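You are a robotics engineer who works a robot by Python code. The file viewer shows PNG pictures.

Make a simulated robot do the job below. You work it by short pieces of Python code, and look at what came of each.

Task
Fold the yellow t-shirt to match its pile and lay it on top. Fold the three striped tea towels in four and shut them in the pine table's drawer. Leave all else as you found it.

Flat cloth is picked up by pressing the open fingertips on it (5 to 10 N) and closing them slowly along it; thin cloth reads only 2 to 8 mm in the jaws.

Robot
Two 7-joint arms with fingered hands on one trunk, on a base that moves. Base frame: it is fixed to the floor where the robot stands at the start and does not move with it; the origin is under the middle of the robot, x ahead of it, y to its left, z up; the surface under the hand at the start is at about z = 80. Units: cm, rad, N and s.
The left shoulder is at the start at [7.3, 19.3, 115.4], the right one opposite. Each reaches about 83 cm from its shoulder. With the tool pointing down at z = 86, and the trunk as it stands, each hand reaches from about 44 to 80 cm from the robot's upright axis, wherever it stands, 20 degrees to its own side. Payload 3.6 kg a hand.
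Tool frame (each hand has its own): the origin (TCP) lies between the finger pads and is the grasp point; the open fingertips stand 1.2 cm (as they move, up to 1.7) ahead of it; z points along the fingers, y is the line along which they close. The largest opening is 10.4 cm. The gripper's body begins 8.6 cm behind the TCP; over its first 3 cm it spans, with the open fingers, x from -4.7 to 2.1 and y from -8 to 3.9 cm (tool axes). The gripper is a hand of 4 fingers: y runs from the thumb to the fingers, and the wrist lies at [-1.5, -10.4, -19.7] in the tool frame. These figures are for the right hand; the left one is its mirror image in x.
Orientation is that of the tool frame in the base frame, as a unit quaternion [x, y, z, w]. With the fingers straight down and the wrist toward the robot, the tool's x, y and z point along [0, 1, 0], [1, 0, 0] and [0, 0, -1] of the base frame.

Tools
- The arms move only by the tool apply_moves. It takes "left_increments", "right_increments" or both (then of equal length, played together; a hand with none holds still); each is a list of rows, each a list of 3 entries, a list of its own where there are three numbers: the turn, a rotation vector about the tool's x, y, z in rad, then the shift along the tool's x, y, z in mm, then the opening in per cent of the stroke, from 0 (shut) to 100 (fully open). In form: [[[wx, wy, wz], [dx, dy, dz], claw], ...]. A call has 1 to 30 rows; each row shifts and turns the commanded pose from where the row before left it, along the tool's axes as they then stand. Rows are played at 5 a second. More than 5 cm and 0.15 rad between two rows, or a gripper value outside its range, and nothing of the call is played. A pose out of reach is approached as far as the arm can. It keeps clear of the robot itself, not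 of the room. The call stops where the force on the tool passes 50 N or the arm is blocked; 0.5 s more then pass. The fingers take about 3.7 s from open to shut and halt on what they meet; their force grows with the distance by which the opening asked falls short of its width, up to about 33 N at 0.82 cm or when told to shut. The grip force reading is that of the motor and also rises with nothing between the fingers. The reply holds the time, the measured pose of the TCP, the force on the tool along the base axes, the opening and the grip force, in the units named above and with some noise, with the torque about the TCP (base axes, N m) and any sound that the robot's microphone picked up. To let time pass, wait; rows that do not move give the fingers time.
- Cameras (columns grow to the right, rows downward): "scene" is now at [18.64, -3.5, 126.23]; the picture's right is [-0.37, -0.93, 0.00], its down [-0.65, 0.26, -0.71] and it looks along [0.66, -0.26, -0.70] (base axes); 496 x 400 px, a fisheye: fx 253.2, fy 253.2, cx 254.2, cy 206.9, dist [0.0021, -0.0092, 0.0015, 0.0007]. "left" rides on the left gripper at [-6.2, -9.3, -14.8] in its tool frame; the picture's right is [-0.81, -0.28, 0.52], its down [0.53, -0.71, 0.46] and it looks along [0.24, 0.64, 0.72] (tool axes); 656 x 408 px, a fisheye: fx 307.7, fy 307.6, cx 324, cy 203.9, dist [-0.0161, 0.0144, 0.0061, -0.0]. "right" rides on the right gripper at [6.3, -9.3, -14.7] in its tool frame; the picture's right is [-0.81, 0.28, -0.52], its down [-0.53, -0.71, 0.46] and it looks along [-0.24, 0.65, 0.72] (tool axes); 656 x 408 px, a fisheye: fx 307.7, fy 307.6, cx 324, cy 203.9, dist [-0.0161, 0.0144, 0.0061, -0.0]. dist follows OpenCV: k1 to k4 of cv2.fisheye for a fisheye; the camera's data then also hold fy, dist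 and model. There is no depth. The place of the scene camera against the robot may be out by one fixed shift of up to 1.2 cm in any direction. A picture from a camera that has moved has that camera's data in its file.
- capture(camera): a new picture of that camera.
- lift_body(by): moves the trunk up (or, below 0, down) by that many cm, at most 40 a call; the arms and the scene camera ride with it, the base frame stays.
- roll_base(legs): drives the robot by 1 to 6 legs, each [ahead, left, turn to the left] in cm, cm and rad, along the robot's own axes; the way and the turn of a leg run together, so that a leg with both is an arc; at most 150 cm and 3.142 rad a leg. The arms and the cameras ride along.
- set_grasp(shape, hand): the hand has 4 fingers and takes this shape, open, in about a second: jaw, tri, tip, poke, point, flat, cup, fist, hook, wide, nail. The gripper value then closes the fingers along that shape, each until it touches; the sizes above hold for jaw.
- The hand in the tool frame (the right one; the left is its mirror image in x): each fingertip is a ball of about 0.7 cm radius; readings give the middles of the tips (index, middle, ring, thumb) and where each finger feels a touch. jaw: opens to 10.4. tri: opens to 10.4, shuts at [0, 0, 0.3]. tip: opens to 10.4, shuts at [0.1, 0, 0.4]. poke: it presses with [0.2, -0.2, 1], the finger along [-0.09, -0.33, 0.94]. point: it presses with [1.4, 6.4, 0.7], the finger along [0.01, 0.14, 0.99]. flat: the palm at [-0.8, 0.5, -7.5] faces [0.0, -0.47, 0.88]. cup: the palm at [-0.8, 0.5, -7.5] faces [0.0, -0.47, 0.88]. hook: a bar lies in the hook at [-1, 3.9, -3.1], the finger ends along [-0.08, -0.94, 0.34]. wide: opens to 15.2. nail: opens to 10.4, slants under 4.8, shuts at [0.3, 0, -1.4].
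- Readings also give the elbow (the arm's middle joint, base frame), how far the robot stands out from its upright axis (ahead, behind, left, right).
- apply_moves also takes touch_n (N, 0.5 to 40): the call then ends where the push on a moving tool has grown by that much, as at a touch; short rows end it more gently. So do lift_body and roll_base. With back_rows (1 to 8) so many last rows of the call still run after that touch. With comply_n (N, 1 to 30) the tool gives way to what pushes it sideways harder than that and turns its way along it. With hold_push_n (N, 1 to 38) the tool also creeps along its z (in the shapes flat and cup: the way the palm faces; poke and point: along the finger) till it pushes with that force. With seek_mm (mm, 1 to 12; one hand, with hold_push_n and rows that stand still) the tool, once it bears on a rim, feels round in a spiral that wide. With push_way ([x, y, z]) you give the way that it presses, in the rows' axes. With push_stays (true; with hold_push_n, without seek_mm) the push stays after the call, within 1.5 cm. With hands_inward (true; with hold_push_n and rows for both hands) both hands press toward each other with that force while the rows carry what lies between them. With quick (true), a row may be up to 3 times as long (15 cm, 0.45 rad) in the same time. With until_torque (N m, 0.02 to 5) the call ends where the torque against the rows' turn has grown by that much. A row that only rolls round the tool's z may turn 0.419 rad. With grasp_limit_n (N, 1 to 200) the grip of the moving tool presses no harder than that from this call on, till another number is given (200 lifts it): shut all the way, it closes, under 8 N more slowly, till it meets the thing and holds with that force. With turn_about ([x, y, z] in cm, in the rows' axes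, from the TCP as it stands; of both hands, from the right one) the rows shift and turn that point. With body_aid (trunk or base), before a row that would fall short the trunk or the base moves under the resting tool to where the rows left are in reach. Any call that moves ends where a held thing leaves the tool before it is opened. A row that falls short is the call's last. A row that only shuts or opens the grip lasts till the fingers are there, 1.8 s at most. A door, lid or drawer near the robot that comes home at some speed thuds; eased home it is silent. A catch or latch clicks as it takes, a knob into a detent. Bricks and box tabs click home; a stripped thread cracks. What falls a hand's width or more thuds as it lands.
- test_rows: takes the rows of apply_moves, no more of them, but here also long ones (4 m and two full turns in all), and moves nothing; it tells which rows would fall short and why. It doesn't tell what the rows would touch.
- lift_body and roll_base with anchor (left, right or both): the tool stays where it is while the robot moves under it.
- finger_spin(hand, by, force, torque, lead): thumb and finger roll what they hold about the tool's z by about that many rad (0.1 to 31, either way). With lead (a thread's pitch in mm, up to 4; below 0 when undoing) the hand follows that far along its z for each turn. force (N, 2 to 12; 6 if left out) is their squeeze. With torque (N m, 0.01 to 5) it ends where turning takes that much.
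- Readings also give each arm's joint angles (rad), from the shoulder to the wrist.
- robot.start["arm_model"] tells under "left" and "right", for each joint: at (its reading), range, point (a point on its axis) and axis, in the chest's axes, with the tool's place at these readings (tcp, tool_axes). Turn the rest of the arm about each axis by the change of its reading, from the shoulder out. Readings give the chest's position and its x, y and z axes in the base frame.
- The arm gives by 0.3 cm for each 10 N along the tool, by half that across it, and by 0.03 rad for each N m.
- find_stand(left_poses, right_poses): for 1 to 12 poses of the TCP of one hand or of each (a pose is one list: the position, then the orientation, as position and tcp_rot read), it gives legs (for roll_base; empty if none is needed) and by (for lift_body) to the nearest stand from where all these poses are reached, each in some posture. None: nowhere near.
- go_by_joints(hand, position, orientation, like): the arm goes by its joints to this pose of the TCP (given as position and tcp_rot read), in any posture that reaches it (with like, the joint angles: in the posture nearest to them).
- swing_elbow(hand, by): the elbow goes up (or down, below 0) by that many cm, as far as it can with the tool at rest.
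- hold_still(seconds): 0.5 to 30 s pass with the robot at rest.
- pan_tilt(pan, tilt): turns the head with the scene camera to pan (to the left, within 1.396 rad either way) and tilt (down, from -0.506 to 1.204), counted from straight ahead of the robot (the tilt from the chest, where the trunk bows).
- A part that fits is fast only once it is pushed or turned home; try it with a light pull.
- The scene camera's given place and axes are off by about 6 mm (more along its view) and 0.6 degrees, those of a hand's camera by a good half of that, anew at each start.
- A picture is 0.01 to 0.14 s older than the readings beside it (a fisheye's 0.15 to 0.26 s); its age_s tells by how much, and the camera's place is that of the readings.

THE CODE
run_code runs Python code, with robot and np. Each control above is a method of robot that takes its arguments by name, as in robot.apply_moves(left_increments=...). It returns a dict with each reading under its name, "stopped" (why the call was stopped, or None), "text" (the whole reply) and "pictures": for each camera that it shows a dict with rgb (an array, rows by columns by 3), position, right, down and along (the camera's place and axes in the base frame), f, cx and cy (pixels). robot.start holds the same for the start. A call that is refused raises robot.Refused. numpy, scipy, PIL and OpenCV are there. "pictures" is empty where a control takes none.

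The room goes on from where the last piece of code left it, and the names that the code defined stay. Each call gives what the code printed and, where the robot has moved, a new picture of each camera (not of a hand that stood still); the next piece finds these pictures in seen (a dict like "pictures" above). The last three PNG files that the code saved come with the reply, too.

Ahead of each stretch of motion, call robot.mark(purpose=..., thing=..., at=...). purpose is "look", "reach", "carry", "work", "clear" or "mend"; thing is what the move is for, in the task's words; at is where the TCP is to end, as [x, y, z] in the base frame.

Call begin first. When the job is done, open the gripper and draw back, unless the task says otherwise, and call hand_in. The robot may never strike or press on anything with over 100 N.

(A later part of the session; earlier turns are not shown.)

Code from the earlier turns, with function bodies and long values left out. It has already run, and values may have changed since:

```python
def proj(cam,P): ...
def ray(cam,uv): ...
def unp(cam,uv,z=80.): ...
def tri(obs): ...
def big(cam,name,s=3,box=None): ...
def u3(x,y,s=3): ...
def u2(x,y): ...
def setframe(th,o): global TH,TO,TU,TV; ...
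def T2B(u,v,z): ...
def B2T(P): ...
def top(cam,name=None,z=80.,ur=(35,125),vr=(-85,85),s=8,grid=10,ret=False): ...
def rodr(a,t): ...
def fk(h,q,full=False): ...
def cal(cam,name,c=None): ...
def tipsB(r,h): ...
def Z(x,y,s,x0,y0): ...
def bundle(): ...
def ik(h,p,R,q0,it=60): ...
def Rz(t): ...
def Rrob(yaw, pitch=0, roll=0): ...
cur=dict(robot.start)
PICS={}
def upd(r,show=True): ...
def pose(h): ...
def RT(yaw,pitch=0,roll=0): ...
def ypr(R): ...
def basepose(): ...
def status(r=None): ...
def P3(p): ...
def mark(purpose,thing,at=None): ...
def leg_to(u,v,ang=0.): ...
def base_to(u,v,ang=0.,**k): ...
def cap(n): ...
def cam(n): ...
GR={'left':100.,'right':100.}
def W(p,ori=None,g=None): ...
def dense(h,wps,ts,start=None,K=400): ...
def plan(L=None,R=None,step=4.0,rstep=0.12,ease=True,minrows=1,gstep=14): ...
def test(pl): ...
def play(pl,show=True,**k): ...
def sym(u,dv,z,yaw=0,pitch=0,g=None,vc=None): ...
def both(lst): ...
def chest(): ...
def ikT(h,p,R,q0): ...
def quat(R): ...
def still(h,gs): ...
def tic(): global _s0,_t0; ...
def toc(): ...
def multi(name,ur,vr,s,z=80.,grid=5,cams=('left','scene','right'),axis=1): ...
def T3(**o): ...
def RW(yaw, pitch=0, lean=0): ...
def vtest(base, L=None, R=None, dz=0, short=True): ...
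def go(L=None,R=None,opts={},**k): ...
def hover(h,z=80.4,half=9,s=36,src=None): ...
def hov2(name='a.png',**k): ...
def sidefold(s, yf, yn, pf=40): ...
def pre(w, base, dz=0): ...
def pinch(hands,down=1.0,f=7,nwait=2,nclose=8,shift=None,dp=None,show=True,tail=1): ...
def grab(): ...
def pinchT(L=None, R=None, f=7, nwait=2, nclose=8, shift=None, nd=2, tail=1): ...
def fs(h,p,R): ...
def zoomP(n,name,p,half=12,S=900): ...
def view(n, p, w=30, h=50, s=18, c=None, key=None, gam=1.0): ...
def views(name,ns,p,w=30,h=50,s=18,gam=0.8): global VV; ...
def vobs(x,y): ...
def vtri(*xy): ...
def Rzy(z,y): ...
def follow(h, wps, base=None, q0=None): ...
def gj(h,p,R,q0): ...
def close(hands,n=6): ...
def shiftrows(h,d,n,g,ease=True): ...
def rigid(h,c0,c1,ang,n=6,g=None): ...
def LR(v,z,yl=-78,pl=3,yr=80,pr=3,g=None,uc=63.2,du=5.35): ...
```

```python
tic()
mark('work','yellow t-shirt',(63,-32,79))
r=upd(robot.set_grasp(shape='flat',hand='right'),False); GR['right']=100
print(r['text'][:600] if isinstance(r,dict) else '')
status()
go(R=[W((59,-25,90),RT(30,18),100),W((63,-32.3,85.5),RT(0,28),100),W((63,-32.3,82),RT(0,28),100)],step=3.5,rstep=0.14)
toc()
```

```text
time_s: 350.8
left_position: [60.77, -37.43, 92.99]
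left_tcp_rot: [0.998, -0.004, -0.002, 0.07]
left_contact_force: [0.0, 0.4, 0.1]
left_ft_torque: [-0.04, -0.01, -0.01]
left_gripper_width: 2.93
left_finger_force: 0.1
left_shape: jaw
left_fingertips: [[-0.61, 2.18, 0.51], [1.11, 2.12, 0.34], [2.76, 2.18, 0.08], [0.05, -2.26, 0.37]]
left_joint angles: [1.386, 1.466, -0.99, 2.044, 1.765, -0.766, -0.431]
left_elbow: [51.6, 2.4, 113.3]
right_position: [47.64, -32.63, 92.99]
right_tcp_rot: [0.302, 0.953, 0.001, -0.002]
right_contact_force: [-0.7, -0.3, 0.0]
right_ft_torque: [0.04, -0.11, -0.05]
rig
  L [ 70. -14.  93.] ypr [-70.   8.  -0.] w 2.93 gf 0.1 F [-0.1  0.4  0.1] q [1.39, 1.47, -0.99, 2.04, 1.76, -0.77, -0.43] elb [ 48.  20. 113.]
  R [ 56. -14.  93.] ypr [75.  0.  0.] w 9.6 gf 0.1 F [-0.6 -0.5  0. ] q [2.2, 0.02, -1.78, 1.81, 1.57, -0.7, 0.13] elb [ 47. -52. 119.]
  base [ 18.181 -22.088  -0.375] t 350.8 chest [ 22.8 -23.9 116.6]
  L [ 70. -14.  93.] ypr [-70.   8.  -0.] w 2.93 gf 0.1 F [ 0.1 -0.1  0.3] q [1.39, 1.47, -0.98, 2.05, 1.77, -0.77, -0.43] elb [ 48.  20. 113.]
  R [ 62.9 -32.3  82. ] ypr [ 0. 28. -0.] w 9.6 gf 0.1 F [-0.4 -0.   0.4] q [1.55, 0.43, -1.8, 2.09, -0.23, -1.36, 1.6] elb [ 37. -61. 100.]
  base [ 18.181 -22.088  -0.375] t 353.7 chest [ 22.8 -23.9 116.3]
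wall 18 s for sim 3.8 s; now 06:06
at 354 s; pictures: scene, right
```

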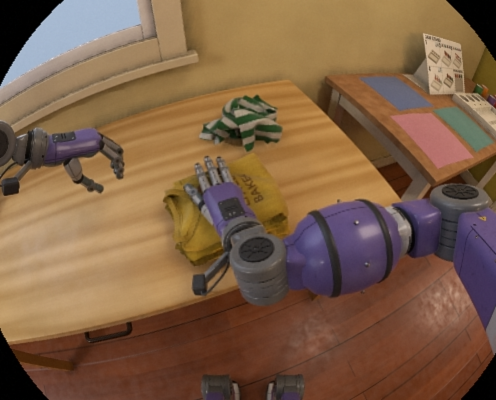

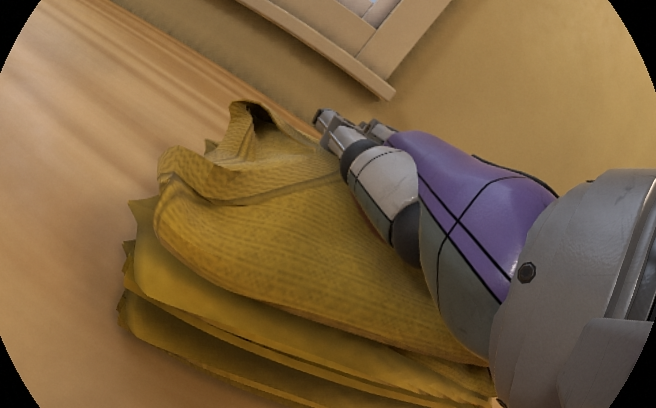

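```python
tic()
print(B2T(tipsB(cur,'right')).round(1))
mark('work','yellow t-shirt',(63,-32.3,78))
r=go(R=[W((63,-32.3,77.6),RT(0,28),100)],step=0.6,opts=dict(touch_n=9))
print(r['stopped'])
toc()
```

```text
[[ 70.2 -31.1  88.7]
 [ 71.3 -33.4  88.8]
 [ 70.4 -35.6  88.7]
 [ 65.8 -28.2  88.8]]
STOPPED: stopped in row 8 (right hand): the force on the tool changed by as much as was asked; the commanded pose now lies on the row's line, as far along as the tool got
  L [ 70. -14.  93.] ypr [-70.   8.  -0.] w 2.93 gf 0.0 F [-0.1  0.4  0.4] q [1.39, 1.47, -0.99, 2.05, 1.77, -0.77, -0.43] elb [ 48.  20. 113.]
  R [ 63.1 -32.2  79.4] ypr [-0. 28.  0.] w 0.0 gf 0.1 F [-0.2 -1.   4.7] q [1.49, 0.42, -1.82, 2.01, -0.3, -1.3, 1.65] elb [ 36. -61.  98.]
  base [ 18.19  -22.084  -0.375] t 356.8 chest [ 22.8 -23.9 116.4]
stopped in row 8 (right hand): the force on the tool changed by as much as was asked; the commanded pose now lies on the row's line, as far along as the tool got
wall 162 s for sim 3.1 s; now 06:09
at 357 s; pictures: scene, right
```

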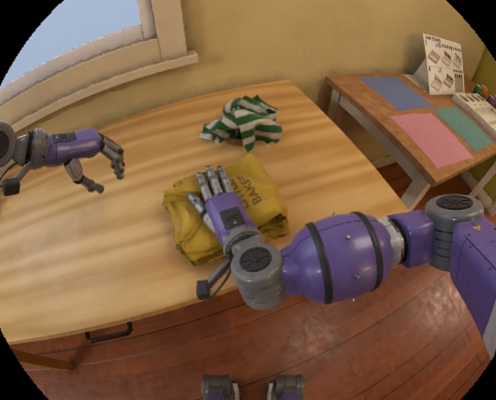

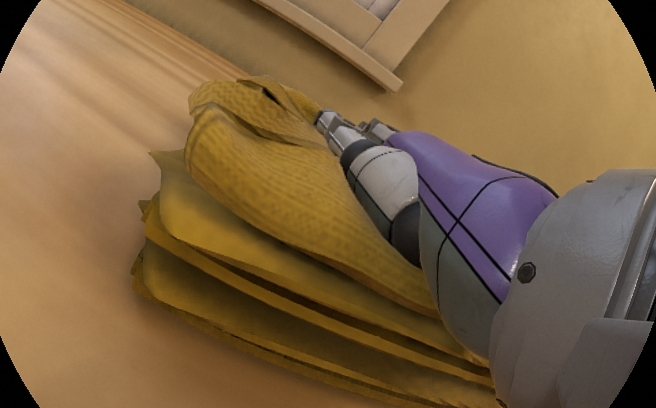

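```python
tic()
mark('clear','yellow t-shirt',(66,-46,98))
go(R=[W((63,-32.5,85),RT(0,28),100),W((66,-47,98),RT(0,15),100)],step=3.5)
r=upd(robot.set_grasp(shape='jaw',hand='right'),False); GR['right']=100
toc()
```

```text
L [ 70. -14.  93.] ypr [-70.   8.  -0.] w 2.93 gf 0.1 F [-0.1  0.2  0.4] q [1.39, 1.47, -0.98, 2.05, 1.77, -0.77, -0.43] elb [ 48.  20. 113.]
  R [ 66.1 -46.9  98. ] ypr [ 0. 15. -0.] w 0.0 gf 0.0 F [-0.6 -0.4  0.1] q [1.95, 0.8, -1.45, 2.14, 0.73, -1.15, 1.1] elb [ 32. -70. 113.]
  base [ 18.181 -22.088  -0.375] t 359.1 chest [ 22.8 -23.9 116.3]
wall 51 s for sim 3.2 s; now 06:10
at 360 s; pictures: scene, right
```

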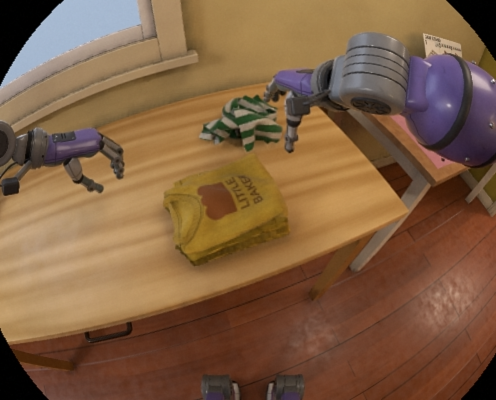

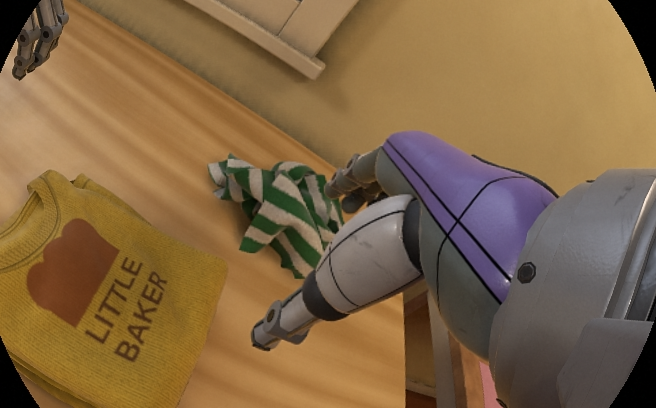

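```python
grab(); c=cap('left'); tic()
views('a.png',['left','scene','right'],(63,-33,84),w=32,h=26,s=20)
views('b.png',['left','scene','right'],(88,-47,83),w=36,h=30,s=18)
toc()
```

```text
wall 1 s for sim 0.0 s; now 06:10
at 360 s; pictures: a.png, b.png
```

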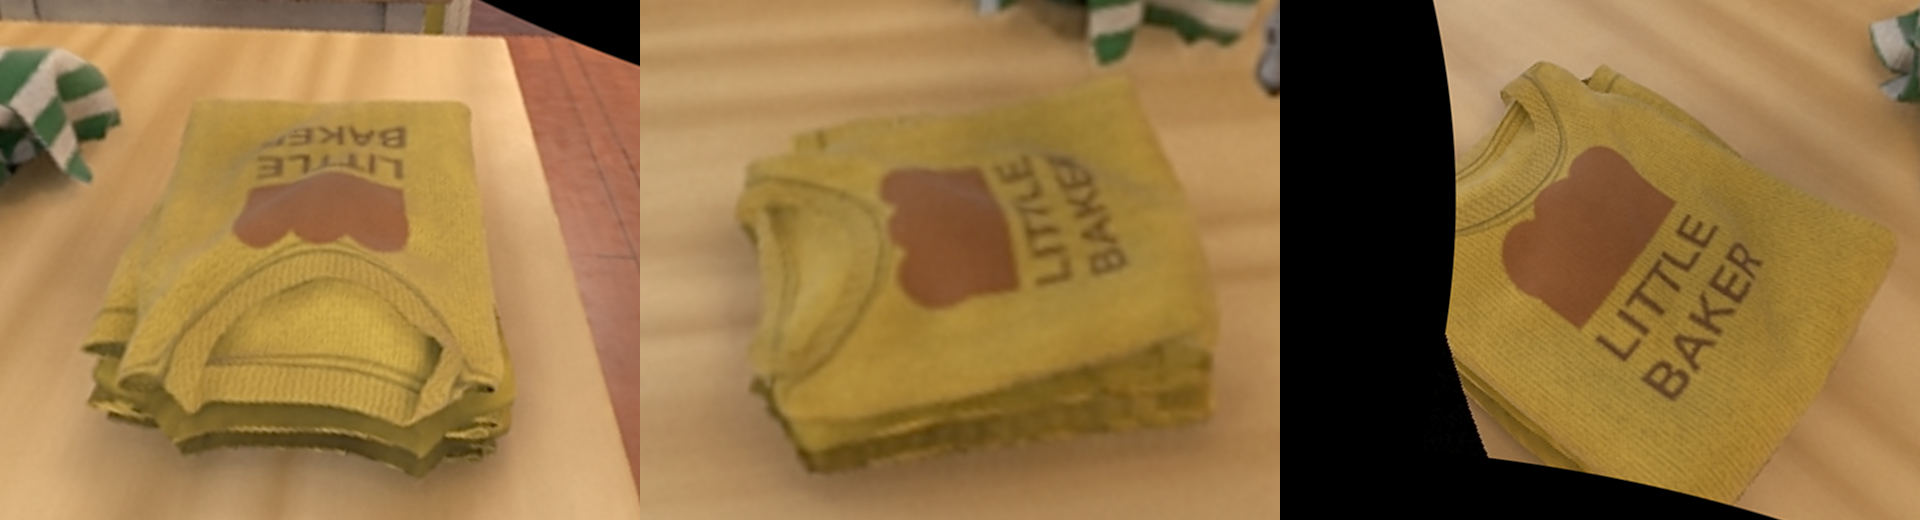

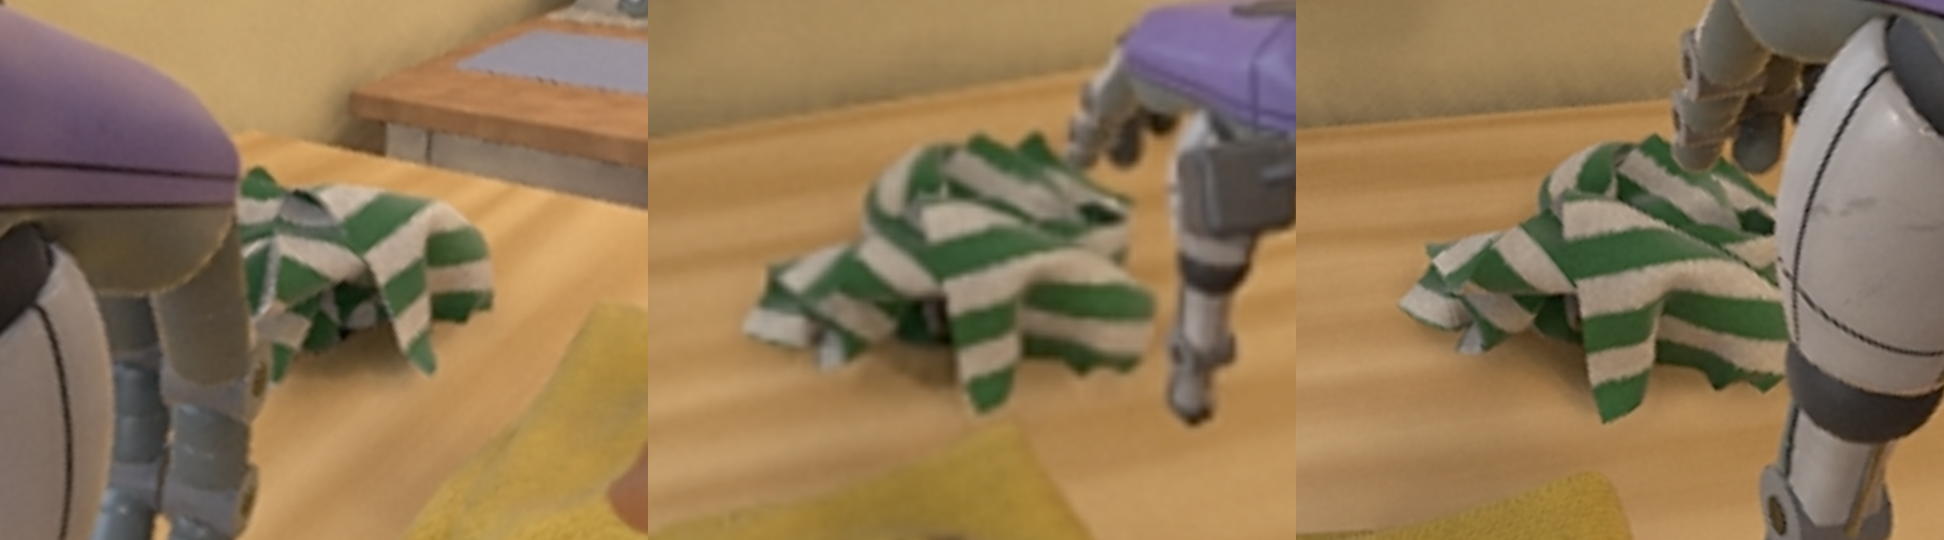

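```python
vtri((432,373),(985,412),(1607,421))
vtri((397,343),(966,383),(1594,387))
vtri((385,310),(955,317),(1582,321))
vtri((367,257),(942,282),(1573,281))
vtri((432,335),(1015,368),(1648,371))
vtri((430,262),(1025,305),(1665,296))
print('other corner?'); vtri((276,382),(840,366),(1488,352)); vtri((745,328),(1400,305))
top(cam('right'),'a.png',82,(70,110),(-66,-28),22,5)
big(PICS['right'],'b.png',7,(195,135,350,290))
```

```text
[ 79.9 -44.9  80. ] [[0.3, 0.1], [-0.2, -0.1], [0.3, 0.1]]
[ 81.5 -44.5  81.1] [[2.6, 0.8], [-0.1, -1.0], [0.6, -1.2]]
[ 82.8 -44.3  83.8] [[-3.7, -1.4], [-0.2, 1.3], [-1.0, 2.4]]
[ 83.4 -43.9  86.2] [[-0.5, -0.1], [0.1, -0.1], [-0.7, 0.6]]
[ 81.5 -47.2  81. ] [[-1.9, -0.4], [0.2, -0.0], [-1.7, 1.8]]
[ 82.2 -48.1  84.8] [[-2.1, -0.4], [0.5, -1.2], [-3.9, 3.5]]
other corner?
[ 85.5 -39.1  80.4] [[0.7, 0.8], [1.2, -0.7], [-1.6, -1.3]]
[ 90.6 -34.5  80.1] [[-0.0, -0.0], [-0.0, 0.1]]
at 360 s; pictures: a.png, b.png
```

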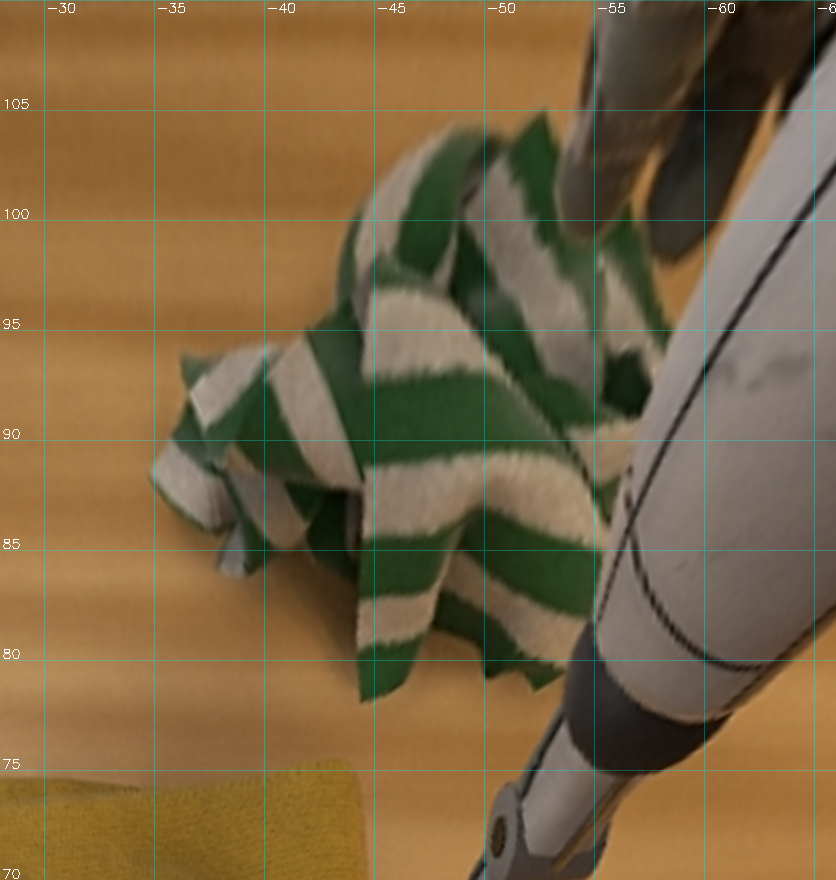

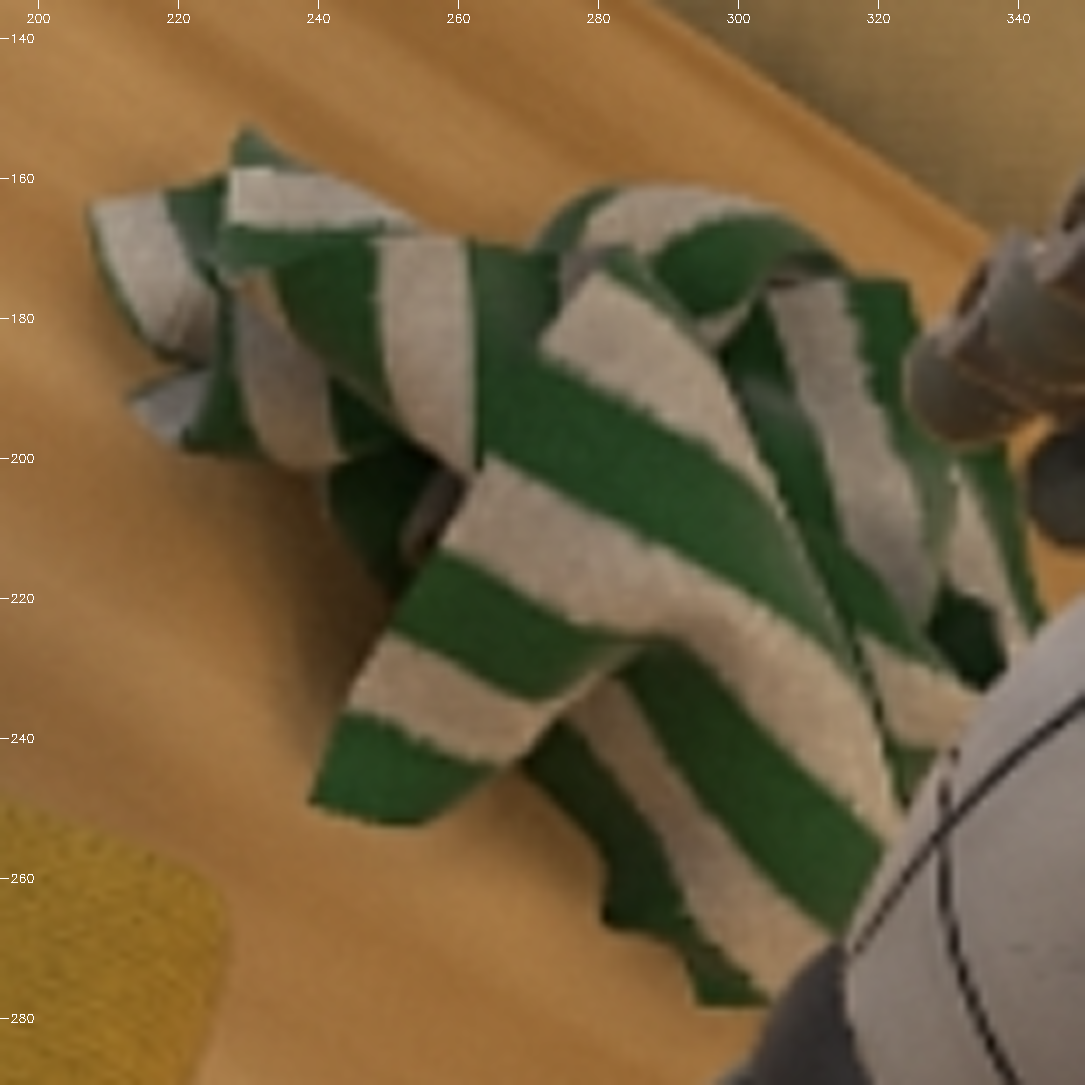

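```python
tic()
mark('reach','green striped tea towel',(80.6,-45.4,81))
go(R=[W((76,-46,93),RT(0,7),45),W((79.8,-45.4,85.5),RT(0,3),29),W((79.8,-45.4,83.2),RT(0,3),29)],L=[W((68,-10,95),RT(-55,6),32),W((66,-6,97),RT(-40,6),34),W((65.5,-5,97.5),RT(-36,6),34)],step=3.2,gstep=11)
pinchT(R=((79.8,-45.4,81.4),None),shift={'right':1.0},nd=2,nwait=2,nclose=7)
toc()
```

```text
L [65.5 -5.  97.5] ypr [-36.   6.  -0.] w 3.37 gf 0.1 F [0.  0.2 0.3] q [1.4, 1.95, -1.02, 2.41, 1.36, -0.63, 0.44] elb [ 36.  24. 122.]
  R [ 79.8 -45.4  83.1] ypr [0. 3. 0.] w 3.0 gf 0.0 F [-0.8 -0.6  0.1] q [1.81, 0.3, -1.55, 1.21, 0.89, -0.85, 0.75] elb [ 43. -59. 107.]
  base [ 18.181 -22.088  -0.375] t 362.7 chest [ 22.8 -23.9 116.4]
  L [65.4 -5.  97.5] ypr [-36.   6.   0.] w 3.37 gf 0.1 F [-0.2  0.2  0.1] q [1.4, 1.95, -1.02, 2.41, 1.36, -0.63, 0.44] elb [ 36.  24. 122.]
  R [ 80.8 -45.4  81.3] ypr [0. 3. 0.] w 0.0 gf 0.0 F [-2.  -0.1  5.8] q [1.78, 0.25, -1.55, 1.1, 0.9, -0.8, 0.7] elb [ 43. -58. 106.]
  base [ 18.181 -22.088  -0.375] t 365.7 chest [ 22.7 -23.9 116.4]
right_increments [[0.6, 0.38, 0.35], [-1.13, 0.28, 0.38], [-2.67, 0.01, 0.1], [0.0, -0.7, 0.44]]
wall 35 s for sim 5.7 s; now 06:12
at 366 s; pictures: scene, right, left
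```

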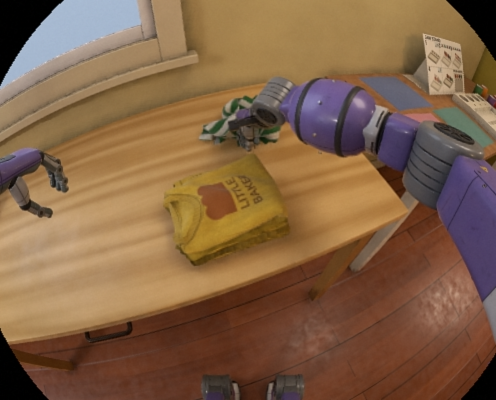

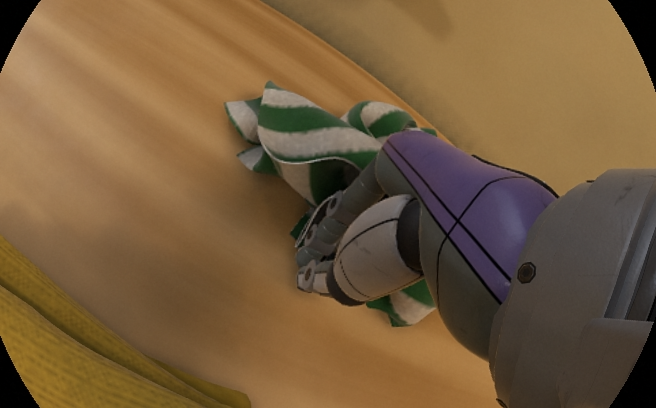

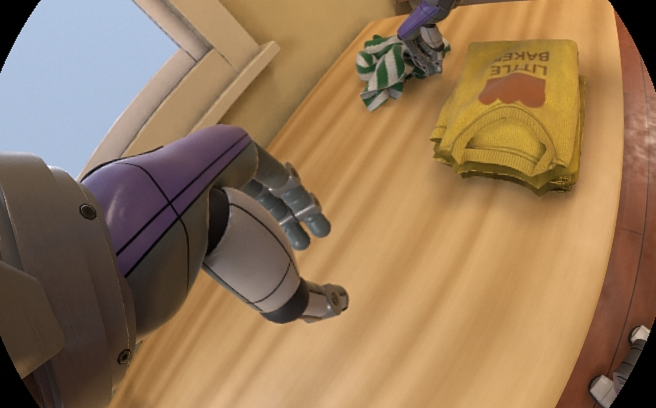

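```python
grab(); tic()
big(PICS['right'],'c.png',5,(210,70,450,340))
mark('mend','green striped tea towel',(78,-46,88))
go(R=[W((79.5,-45.5,83.5),RT(0,3),12),W((77.5,-46.5,88.5),RT(0,3),36)],step=2.5)
toc()
```

```text
L [65.5 -5.  97.5] ypr [-36.   6.  -0.] w 3.37 gf 0.0 F [0.  0.2 0.1] q [1.4, 1.95, -1.02, 2.41, 1.36, -0.63, 0.44] elb [ 36.  24. 122.]
  R [ 77.5 -46.5  88.2] ypr [0. 3. 0.] w 3.09 gf 0.1 F [-0.5 -0.4  0. ] q [1.86, 0.42, -1.49, 1.4, 0.91, -0.98, 0.76] elb [ 41. -62. 109.]
  base [ 18.181 -22.088  -0.375] t 368.0 chest [ 22.8 -23.9 116.4]
wall 14 s for sim 2.3 s; now 06:12
at 368 s; pictures: scene, right, c.png
```

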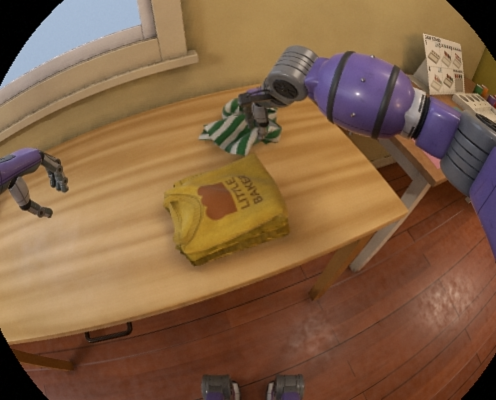

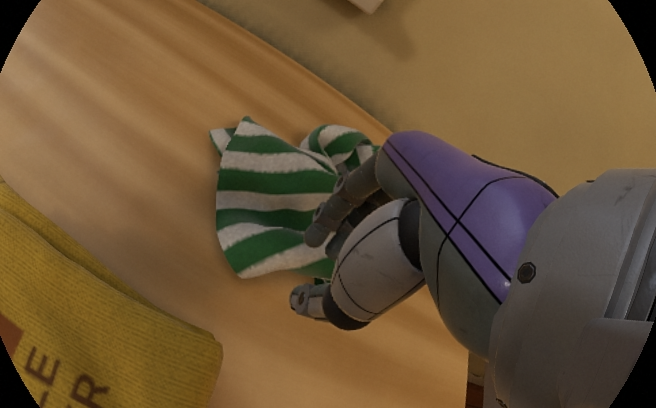

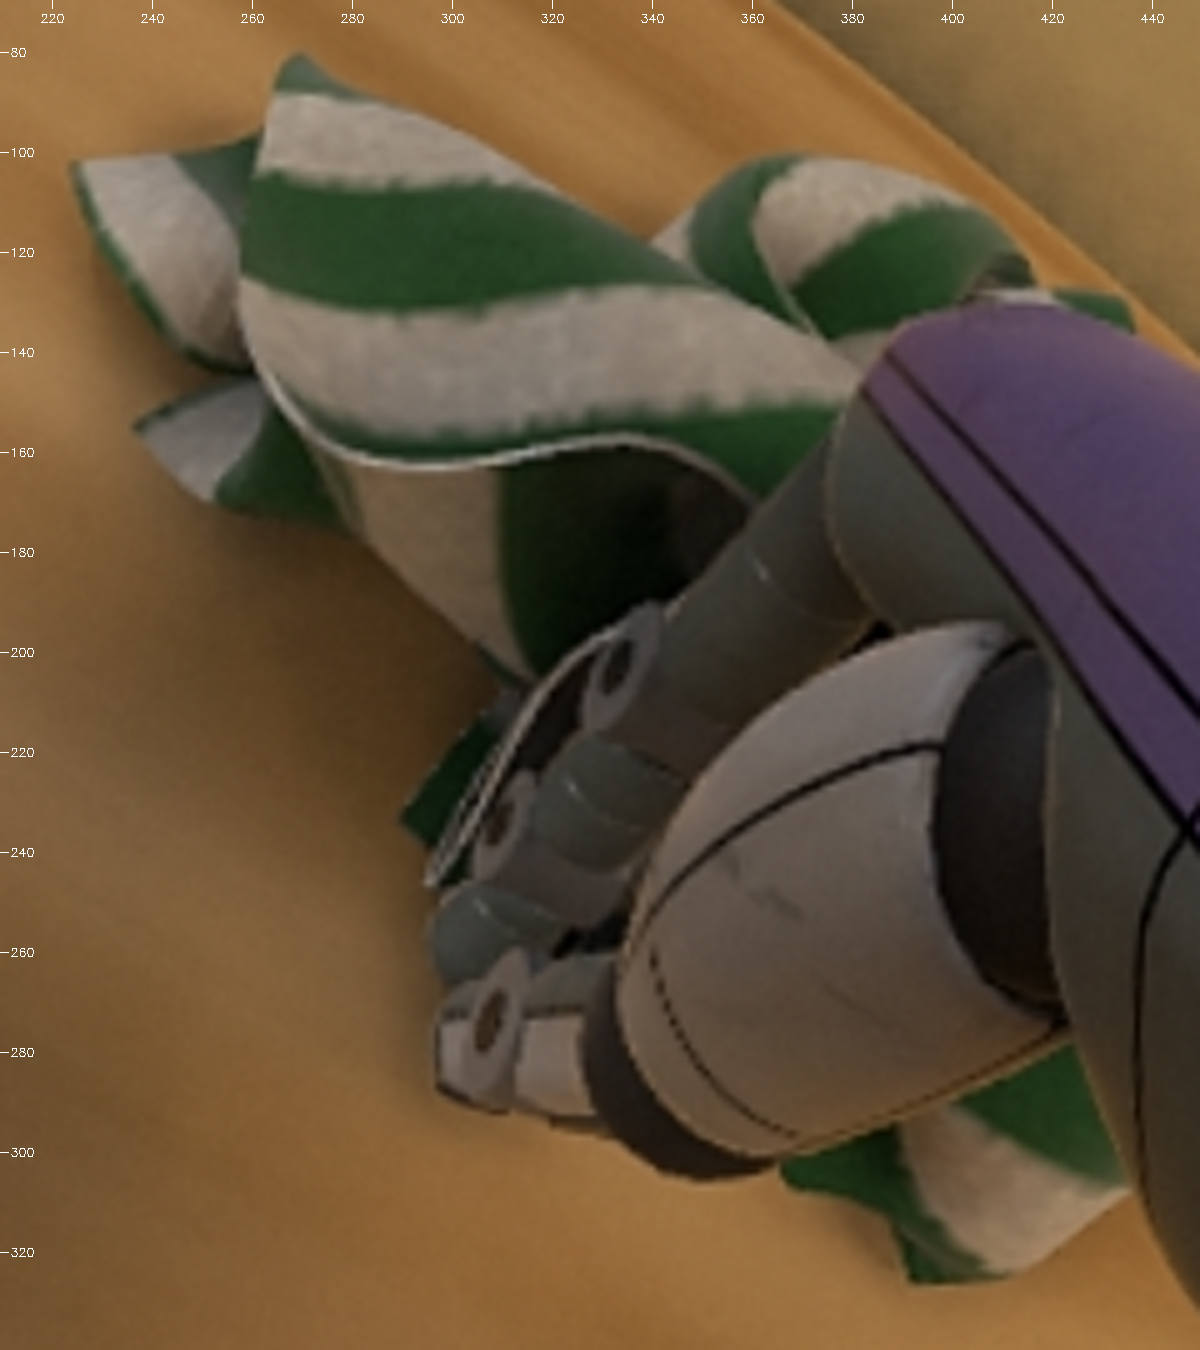

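```python
grab(); tic()
views('b.png',['left','scene','right'],(84,-45,82),w=22,h=20,s=29)
toc()
```

```text
wall 1 s for sim 0.0 s; now 06:12
at 368 s; pictures: b.png
```

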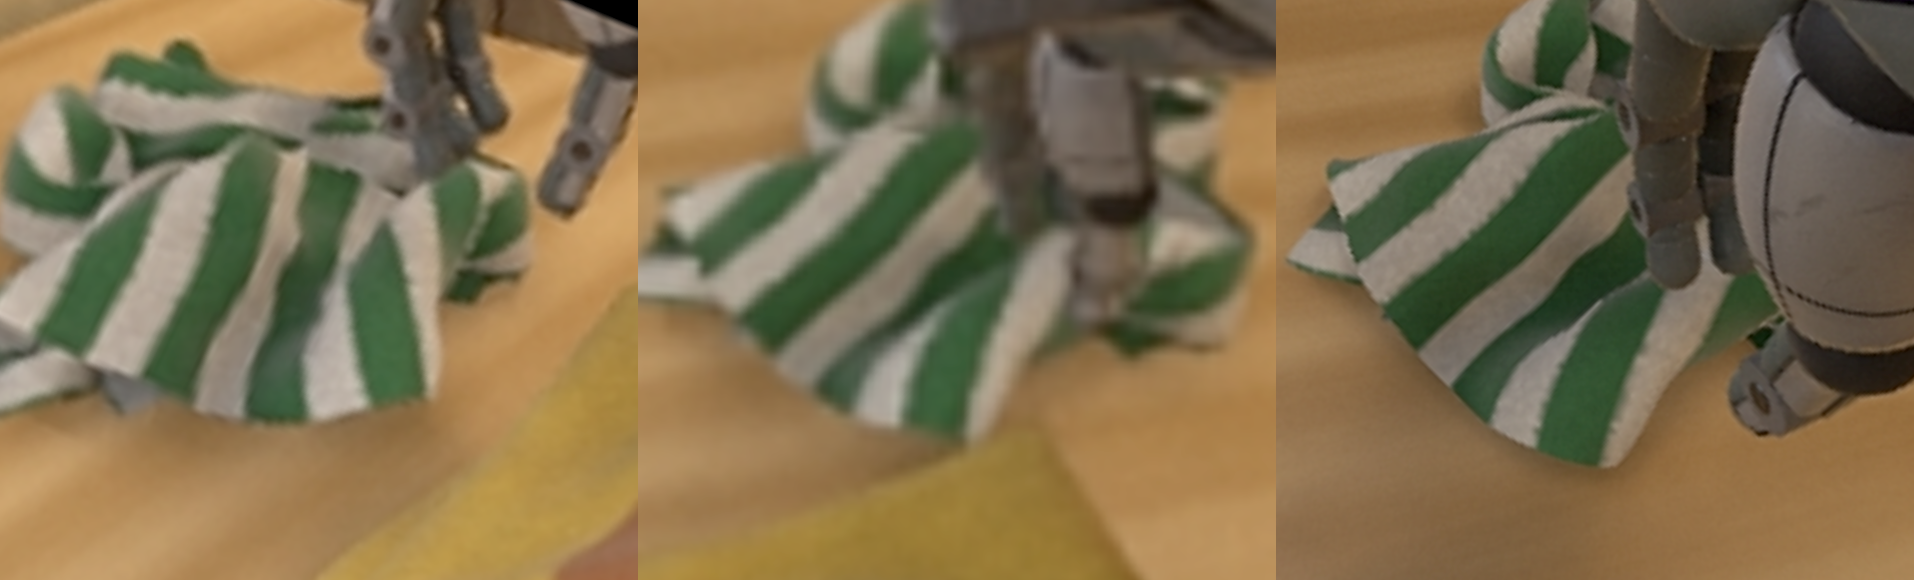

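```python
vtri((424,401),(966,441),(1601,466))
vtri((370,408),(906,426),(1539,448))
vtri((307,424),(855,416),(1491,422))
vtri((245,418),(818,389),(1454,384))
vtri((193,399),(775,357),(1421,350))
vtri((88,358),(715,290),(1357,266))
vtri((460,302),(1133,354))
views('b.png',['left','scene','right'],(80,-44,81.5),w=13,h=12,s=49,gam=0.65)
```

```text
[ 78.5 -43.6  80.2] [[0.6, 0.2], [0.2, -0.2], [-0.3, -1.3]]
[ 79.5 -41.8  80.5] [[0.4, 0.2], [0.2, -0.1], [-0.3, -1.1]]
[ 81.1 -40.5  79.9] [[0.2, 0.2], [0.2, -0.2], [-0.4, -0.6]]
[ 82.9 -39.7  79.9] [[0.4, 0.2], [-0.1, -0.2], [0.2, -0.1]]
[ 84.3 -38.7  80.5] [[0.6, 0.6], [0.4, -0.4], [-0.6, -1.5]]
[ 87.4 -37.2  81.7] [[0.6, 0.6], [-0.3, -1.0], [-0.5, 1.4]]
[ 81.7 -50.8  79.5] [[0.5, 0.4], [-0.1, -0.4]]
at 368 s; pictures: b.png
```

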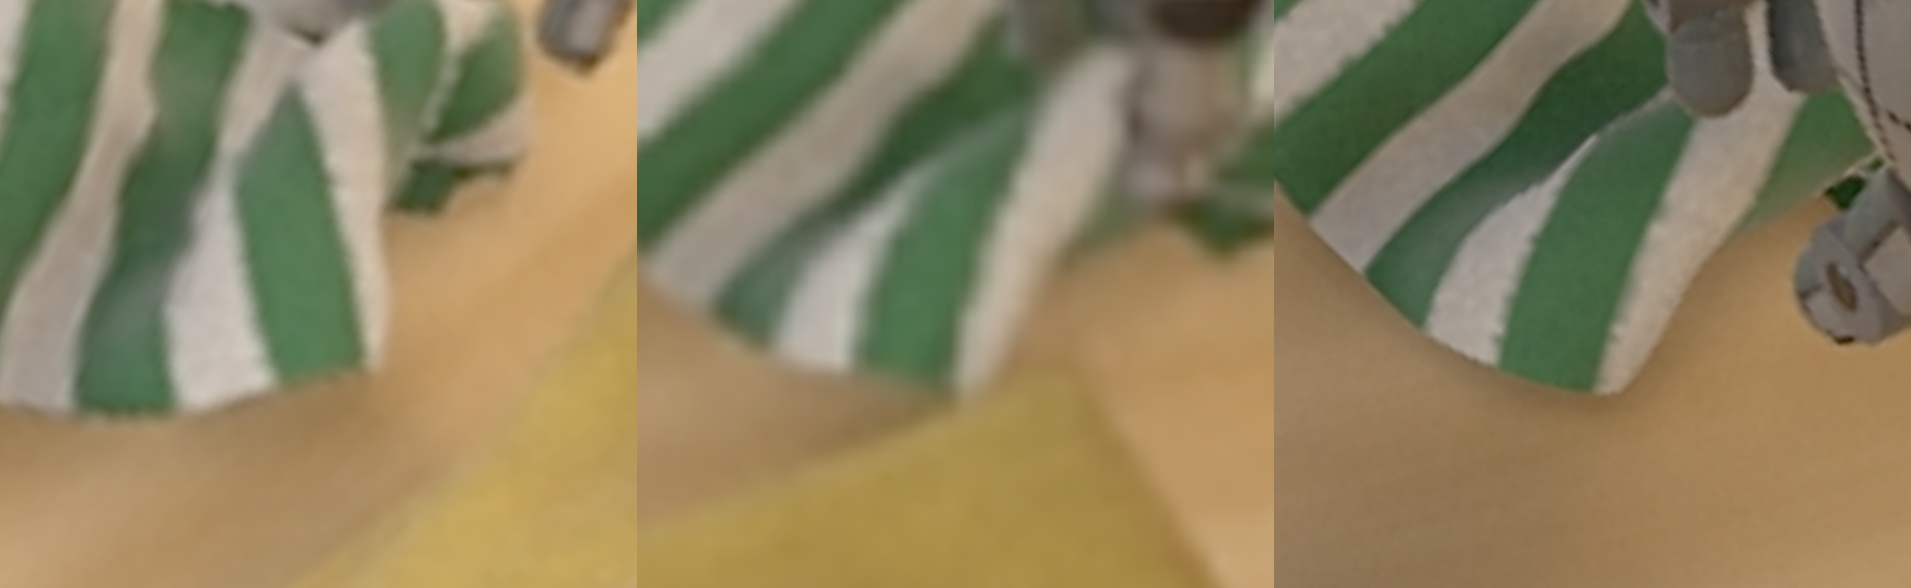

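```python
tic()
mark('mend','green striped tea towel',(79.5,-44.2,81.2))
go(R=[W((78.8,-44.6,87),RT(35,3),43),W((79.4,-44.2,83.2),RT(48,3),43)],step=2.5,rstep=0.14)
pinchT(R=((79.4,-44.2,81.4),None),nd=2,nwait=1,nclose=7)
toc()
```

```text
L [65.5 -5.  97.5] ypr [-36.   6.   0.] w 3.37 gf 0.1 F [-0.1  0.2  0.1] q [1.4, 1.95, -1.02, 2.41, 1.36, -0.63, 0.44] elb [ 36.  24. 122.]
  R [ 79.3 -44.1  83.2] ypr [48.  3.  0.] w 4.28 gf 0.1 F [-0.3 -0.3  0.2] q [1.75, 0.18, -1.3, 0.74, 1.71, -0.96, -0.84] elb [ 44. -56. 106.]
  base [ 18.181 -22.088  -0.375] t 370.0 chest [ 22.8 -23.9 116.4]
  L [65.4 -5.  97.5] ypr [-36.   6.   0.] w 3.37 gf 0.1 F [0.2 0.2 0.2] q [1.4, 1.95, -1.02, 2.41, 1.36, -0.63, 0.44] elb [ 36.  24. 122.]
  R [ 79.6 -44.1  81. ] ypr [48.  3. -0.] w 1.18 gf 12.4 F [ 0.3 -0.1  7. ] q [1.72, 0.14, -1.28, 0.66, 1.7, -0.94, -0.92] elb [ 44. -55. 105.]
  base [ 18.181 -22.088  -0.375] t 373.5 chest [ 22.7 -23.8 116.4]
right_increments [[0.62, 0.91, 0.34], [-1.01, 1.13, 0.34], [-2.73, 0.85, 0.09], [-0.03, -0.62, 0.07]]
wall 38 s for sim 5.5 s; now 06:14
at 373 s; pictures: scene, right
```

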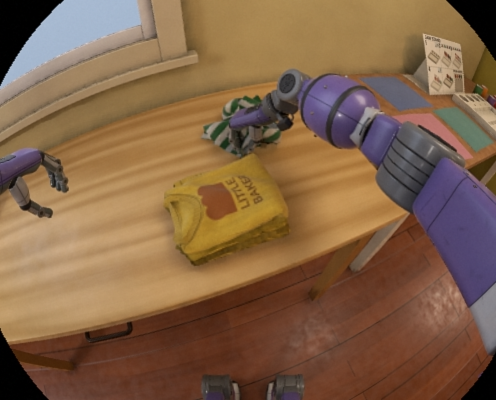

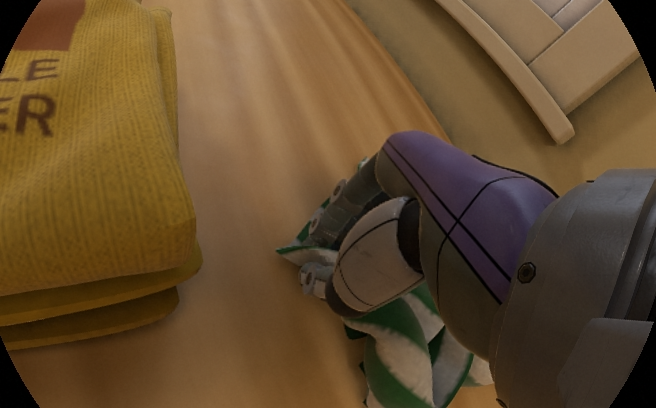

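```python
tic()
B=(18,8,0)
mark('carry','green striped tea towel',(87,5,138))
go(R=[W((81,-45,92),RT(40,6)),W((83,-47,115),RT(20,25)),pre(W((87,5,138),RT(15,45)),B)],L=[W((66.5,-6,98),RT(-36,8),34),W((68,-8,99),RT(-38,10),34),pre(W((70,34,100),RT(-20,12),34),B)],step=4.2)
base_to(*B)
toc()
```

```text
L [ 76.2 -17.  100.1] ypr [-42.  12.   0.] w 3.37 gf 0.0 F [-0.2  0.   0.2] q [1.48, 1.3, -0.82, 2.1, 1.18, -1.0, 0.44] elb [ 51.  17. 111.]
  R [ 81.5 -50.  137.7] ypr [-6. 45. -0.] w 0.36 gf 11.8 F [-0.1  0.1 -0.4] q [2.49, 0.39, -1.23, 1.25, 0.9, -1.01, 0.73] elb [ 39. -61. 128.]
  base [ 18.181 -22.088  -0.375] t 377.1 chest [ 22.8 -23.9 116.3]
  L [ 70.5  33.3 100.1] ypr [-21.  12.   0.] w 3.37 gf 0.1 F [-0.1 -0.   0.2] q [1.48, 1.3, -0.82, 2.1, 1.18, -1.0, 0.45] elb [ 35.  57. 111.]
  R [ 87.2   4.3 137.6] ypr [15. 45. -1.] w 0.36 gf 11.7 F [-0.5 -0.2 -0.4] q [2.49, 0.39, -1.23, 1.25, 0.9, -1.0, 0.73] elb [ 52. -21. 128.]
  base [ 1.7491e+01  8.1690e+00 -6.0000e-03] t 380.8 chest [ 23.    8.  116.3]
wall 68 s for sim 7.3 s; now 06:15
at 381 s; pictures: scene, right, left
```

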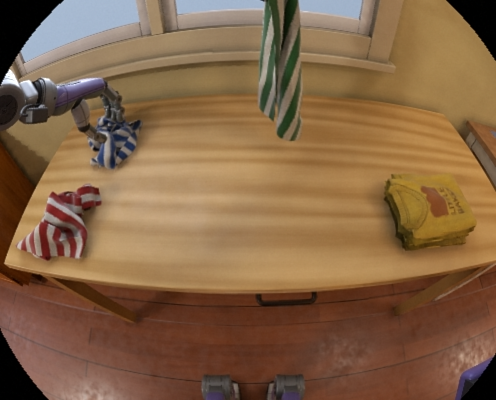

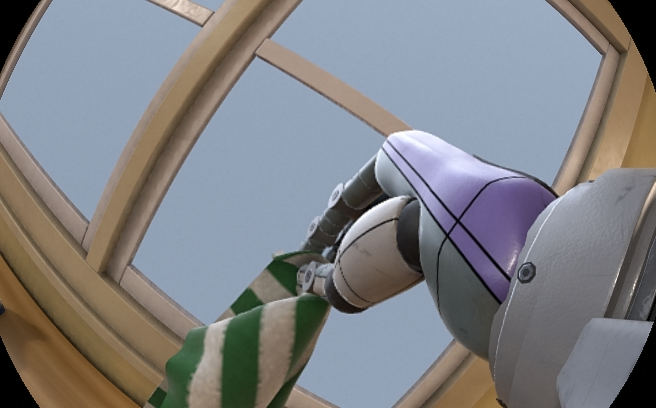

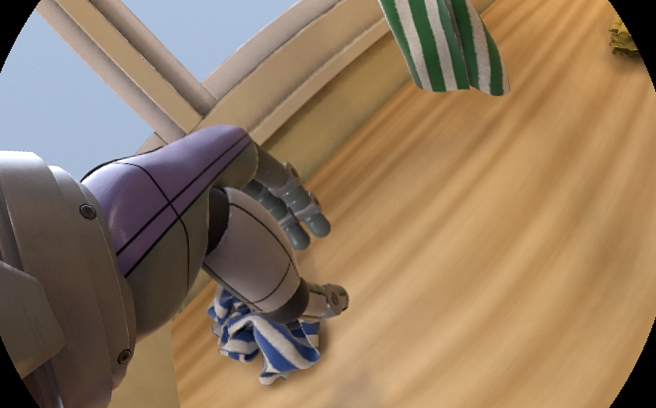

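```python
grab(); tic()
mark('look','green striped tea towel',(87,4.3,137.6))
r=upd(robot.pan_tilt(pan=0,tilt=0.45),False)
for n in ['scene','left','right']: cap(n)
views('a.png',['left','scene','right'],(87,4,114),w=30,h=62,s=17)
toc()
```

```text
wall 23 s for sim 2.0 s; now 06:16
at 384 s; pictures: scene, a.png
```

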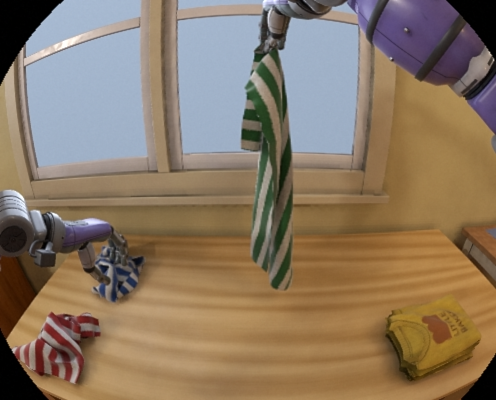

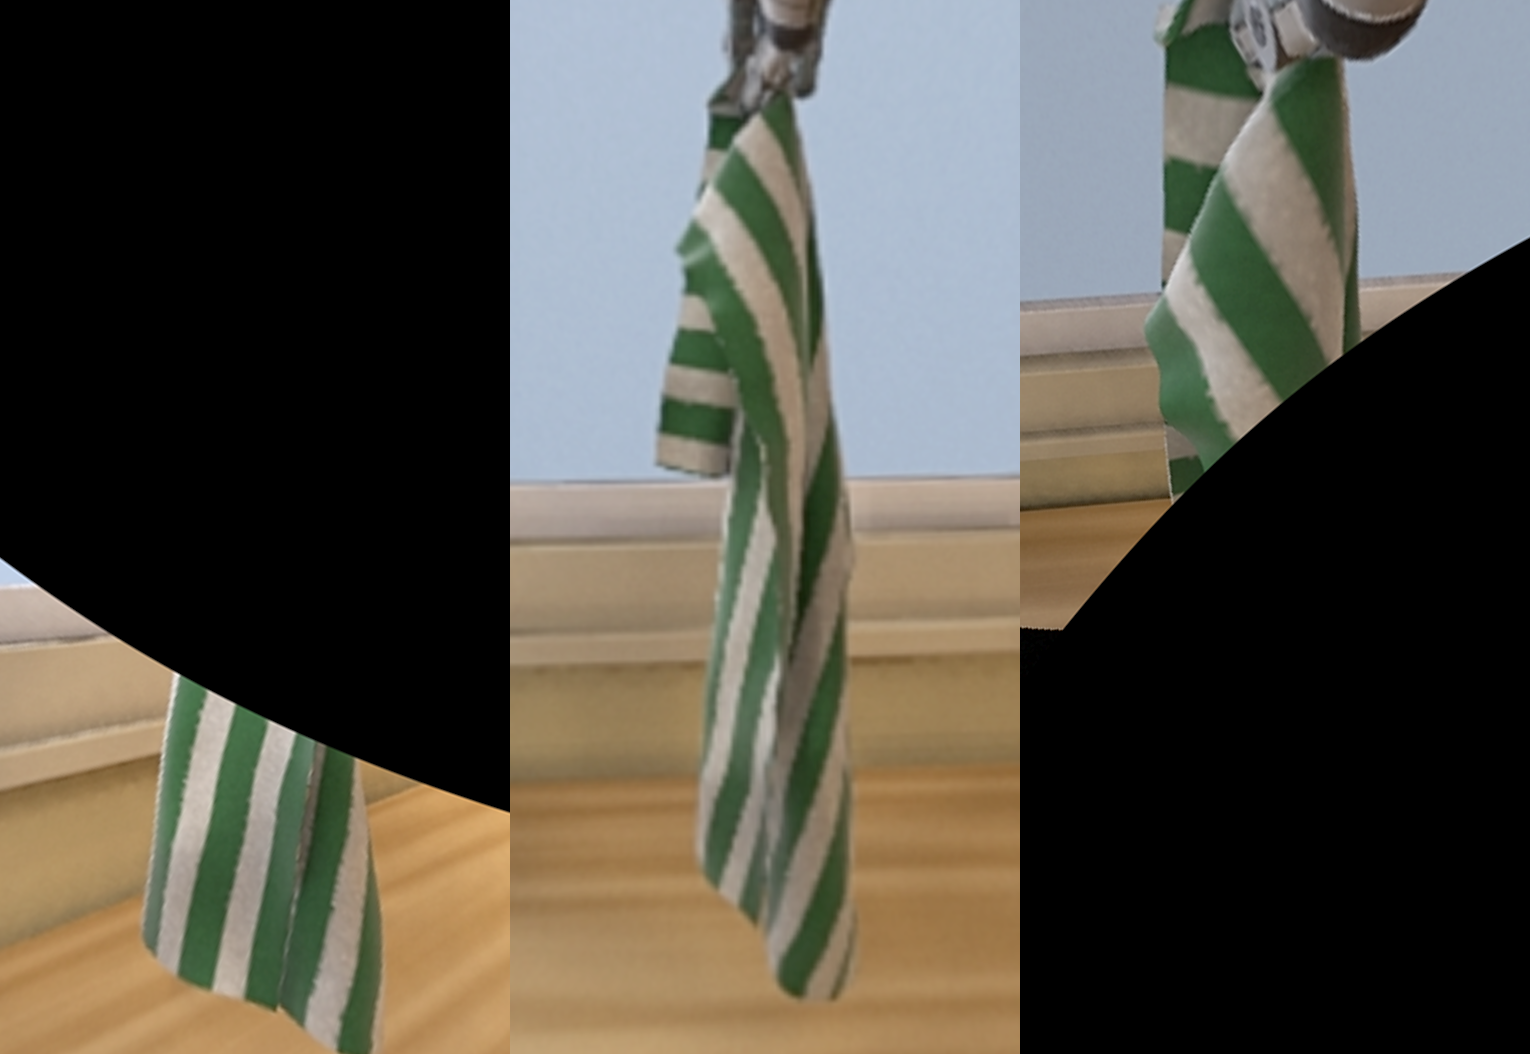

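```python
tic()
mark('reach','green striped tea towel',(88,19,118))
go(L=[W((80,28,111),RW(-8,5,-45),60),W((88,19,118.5),RW(0,0,-85),70)],step=4,rstep=0.14)
toc()
```

```text
L [ 88.   18.9 118.5] ypr [ -0.   0. -85.] w 7.38 gf 0.0 F [-0.7 -0.7  1.1] q [1.69, 0.56, -0.56, 1.12, 1.86, -0.88, 0.66] elb [ 51.  42. 107.]
  R [ 87.2   4.3 137.6] ypr [15. 45. -1.] w 0.36 gf 12.2 F [-0.3 -0.  -0.2] q [2.48, 0.39, -1.23, 1.25, 0.9, -1.0, 0.73] elb [ 52. -21. 128.]
  base [ 1.7488e+01  8.1780e+00 -6.0000e-03] t 387.2 chest [ 23.    8.  116.3]
wall 26 s for sim 4.4 s; now 06:17
at 387 s; pictures: scene, left
```

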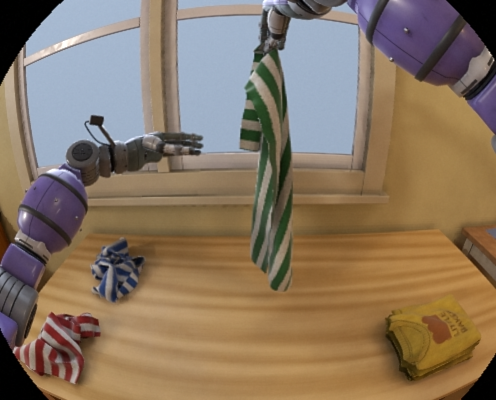

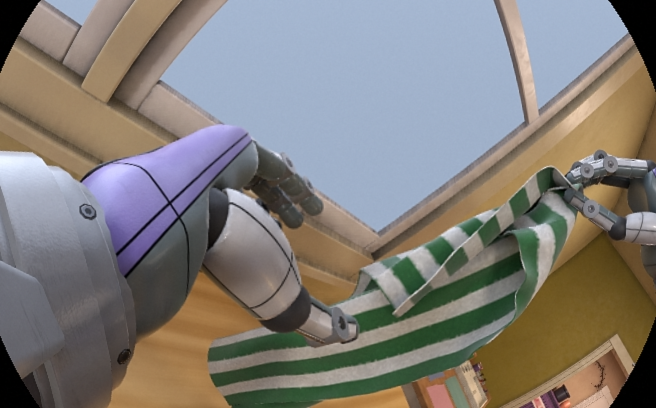

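```python
grab(); tic()
views('a.png',['left','scene'],(88,9,121),w=24,h=30,s=30)
toc()
```

```text
wall 1 s for sim 0.0 s; now 06:17
at 387 s; pictures: a.png
```

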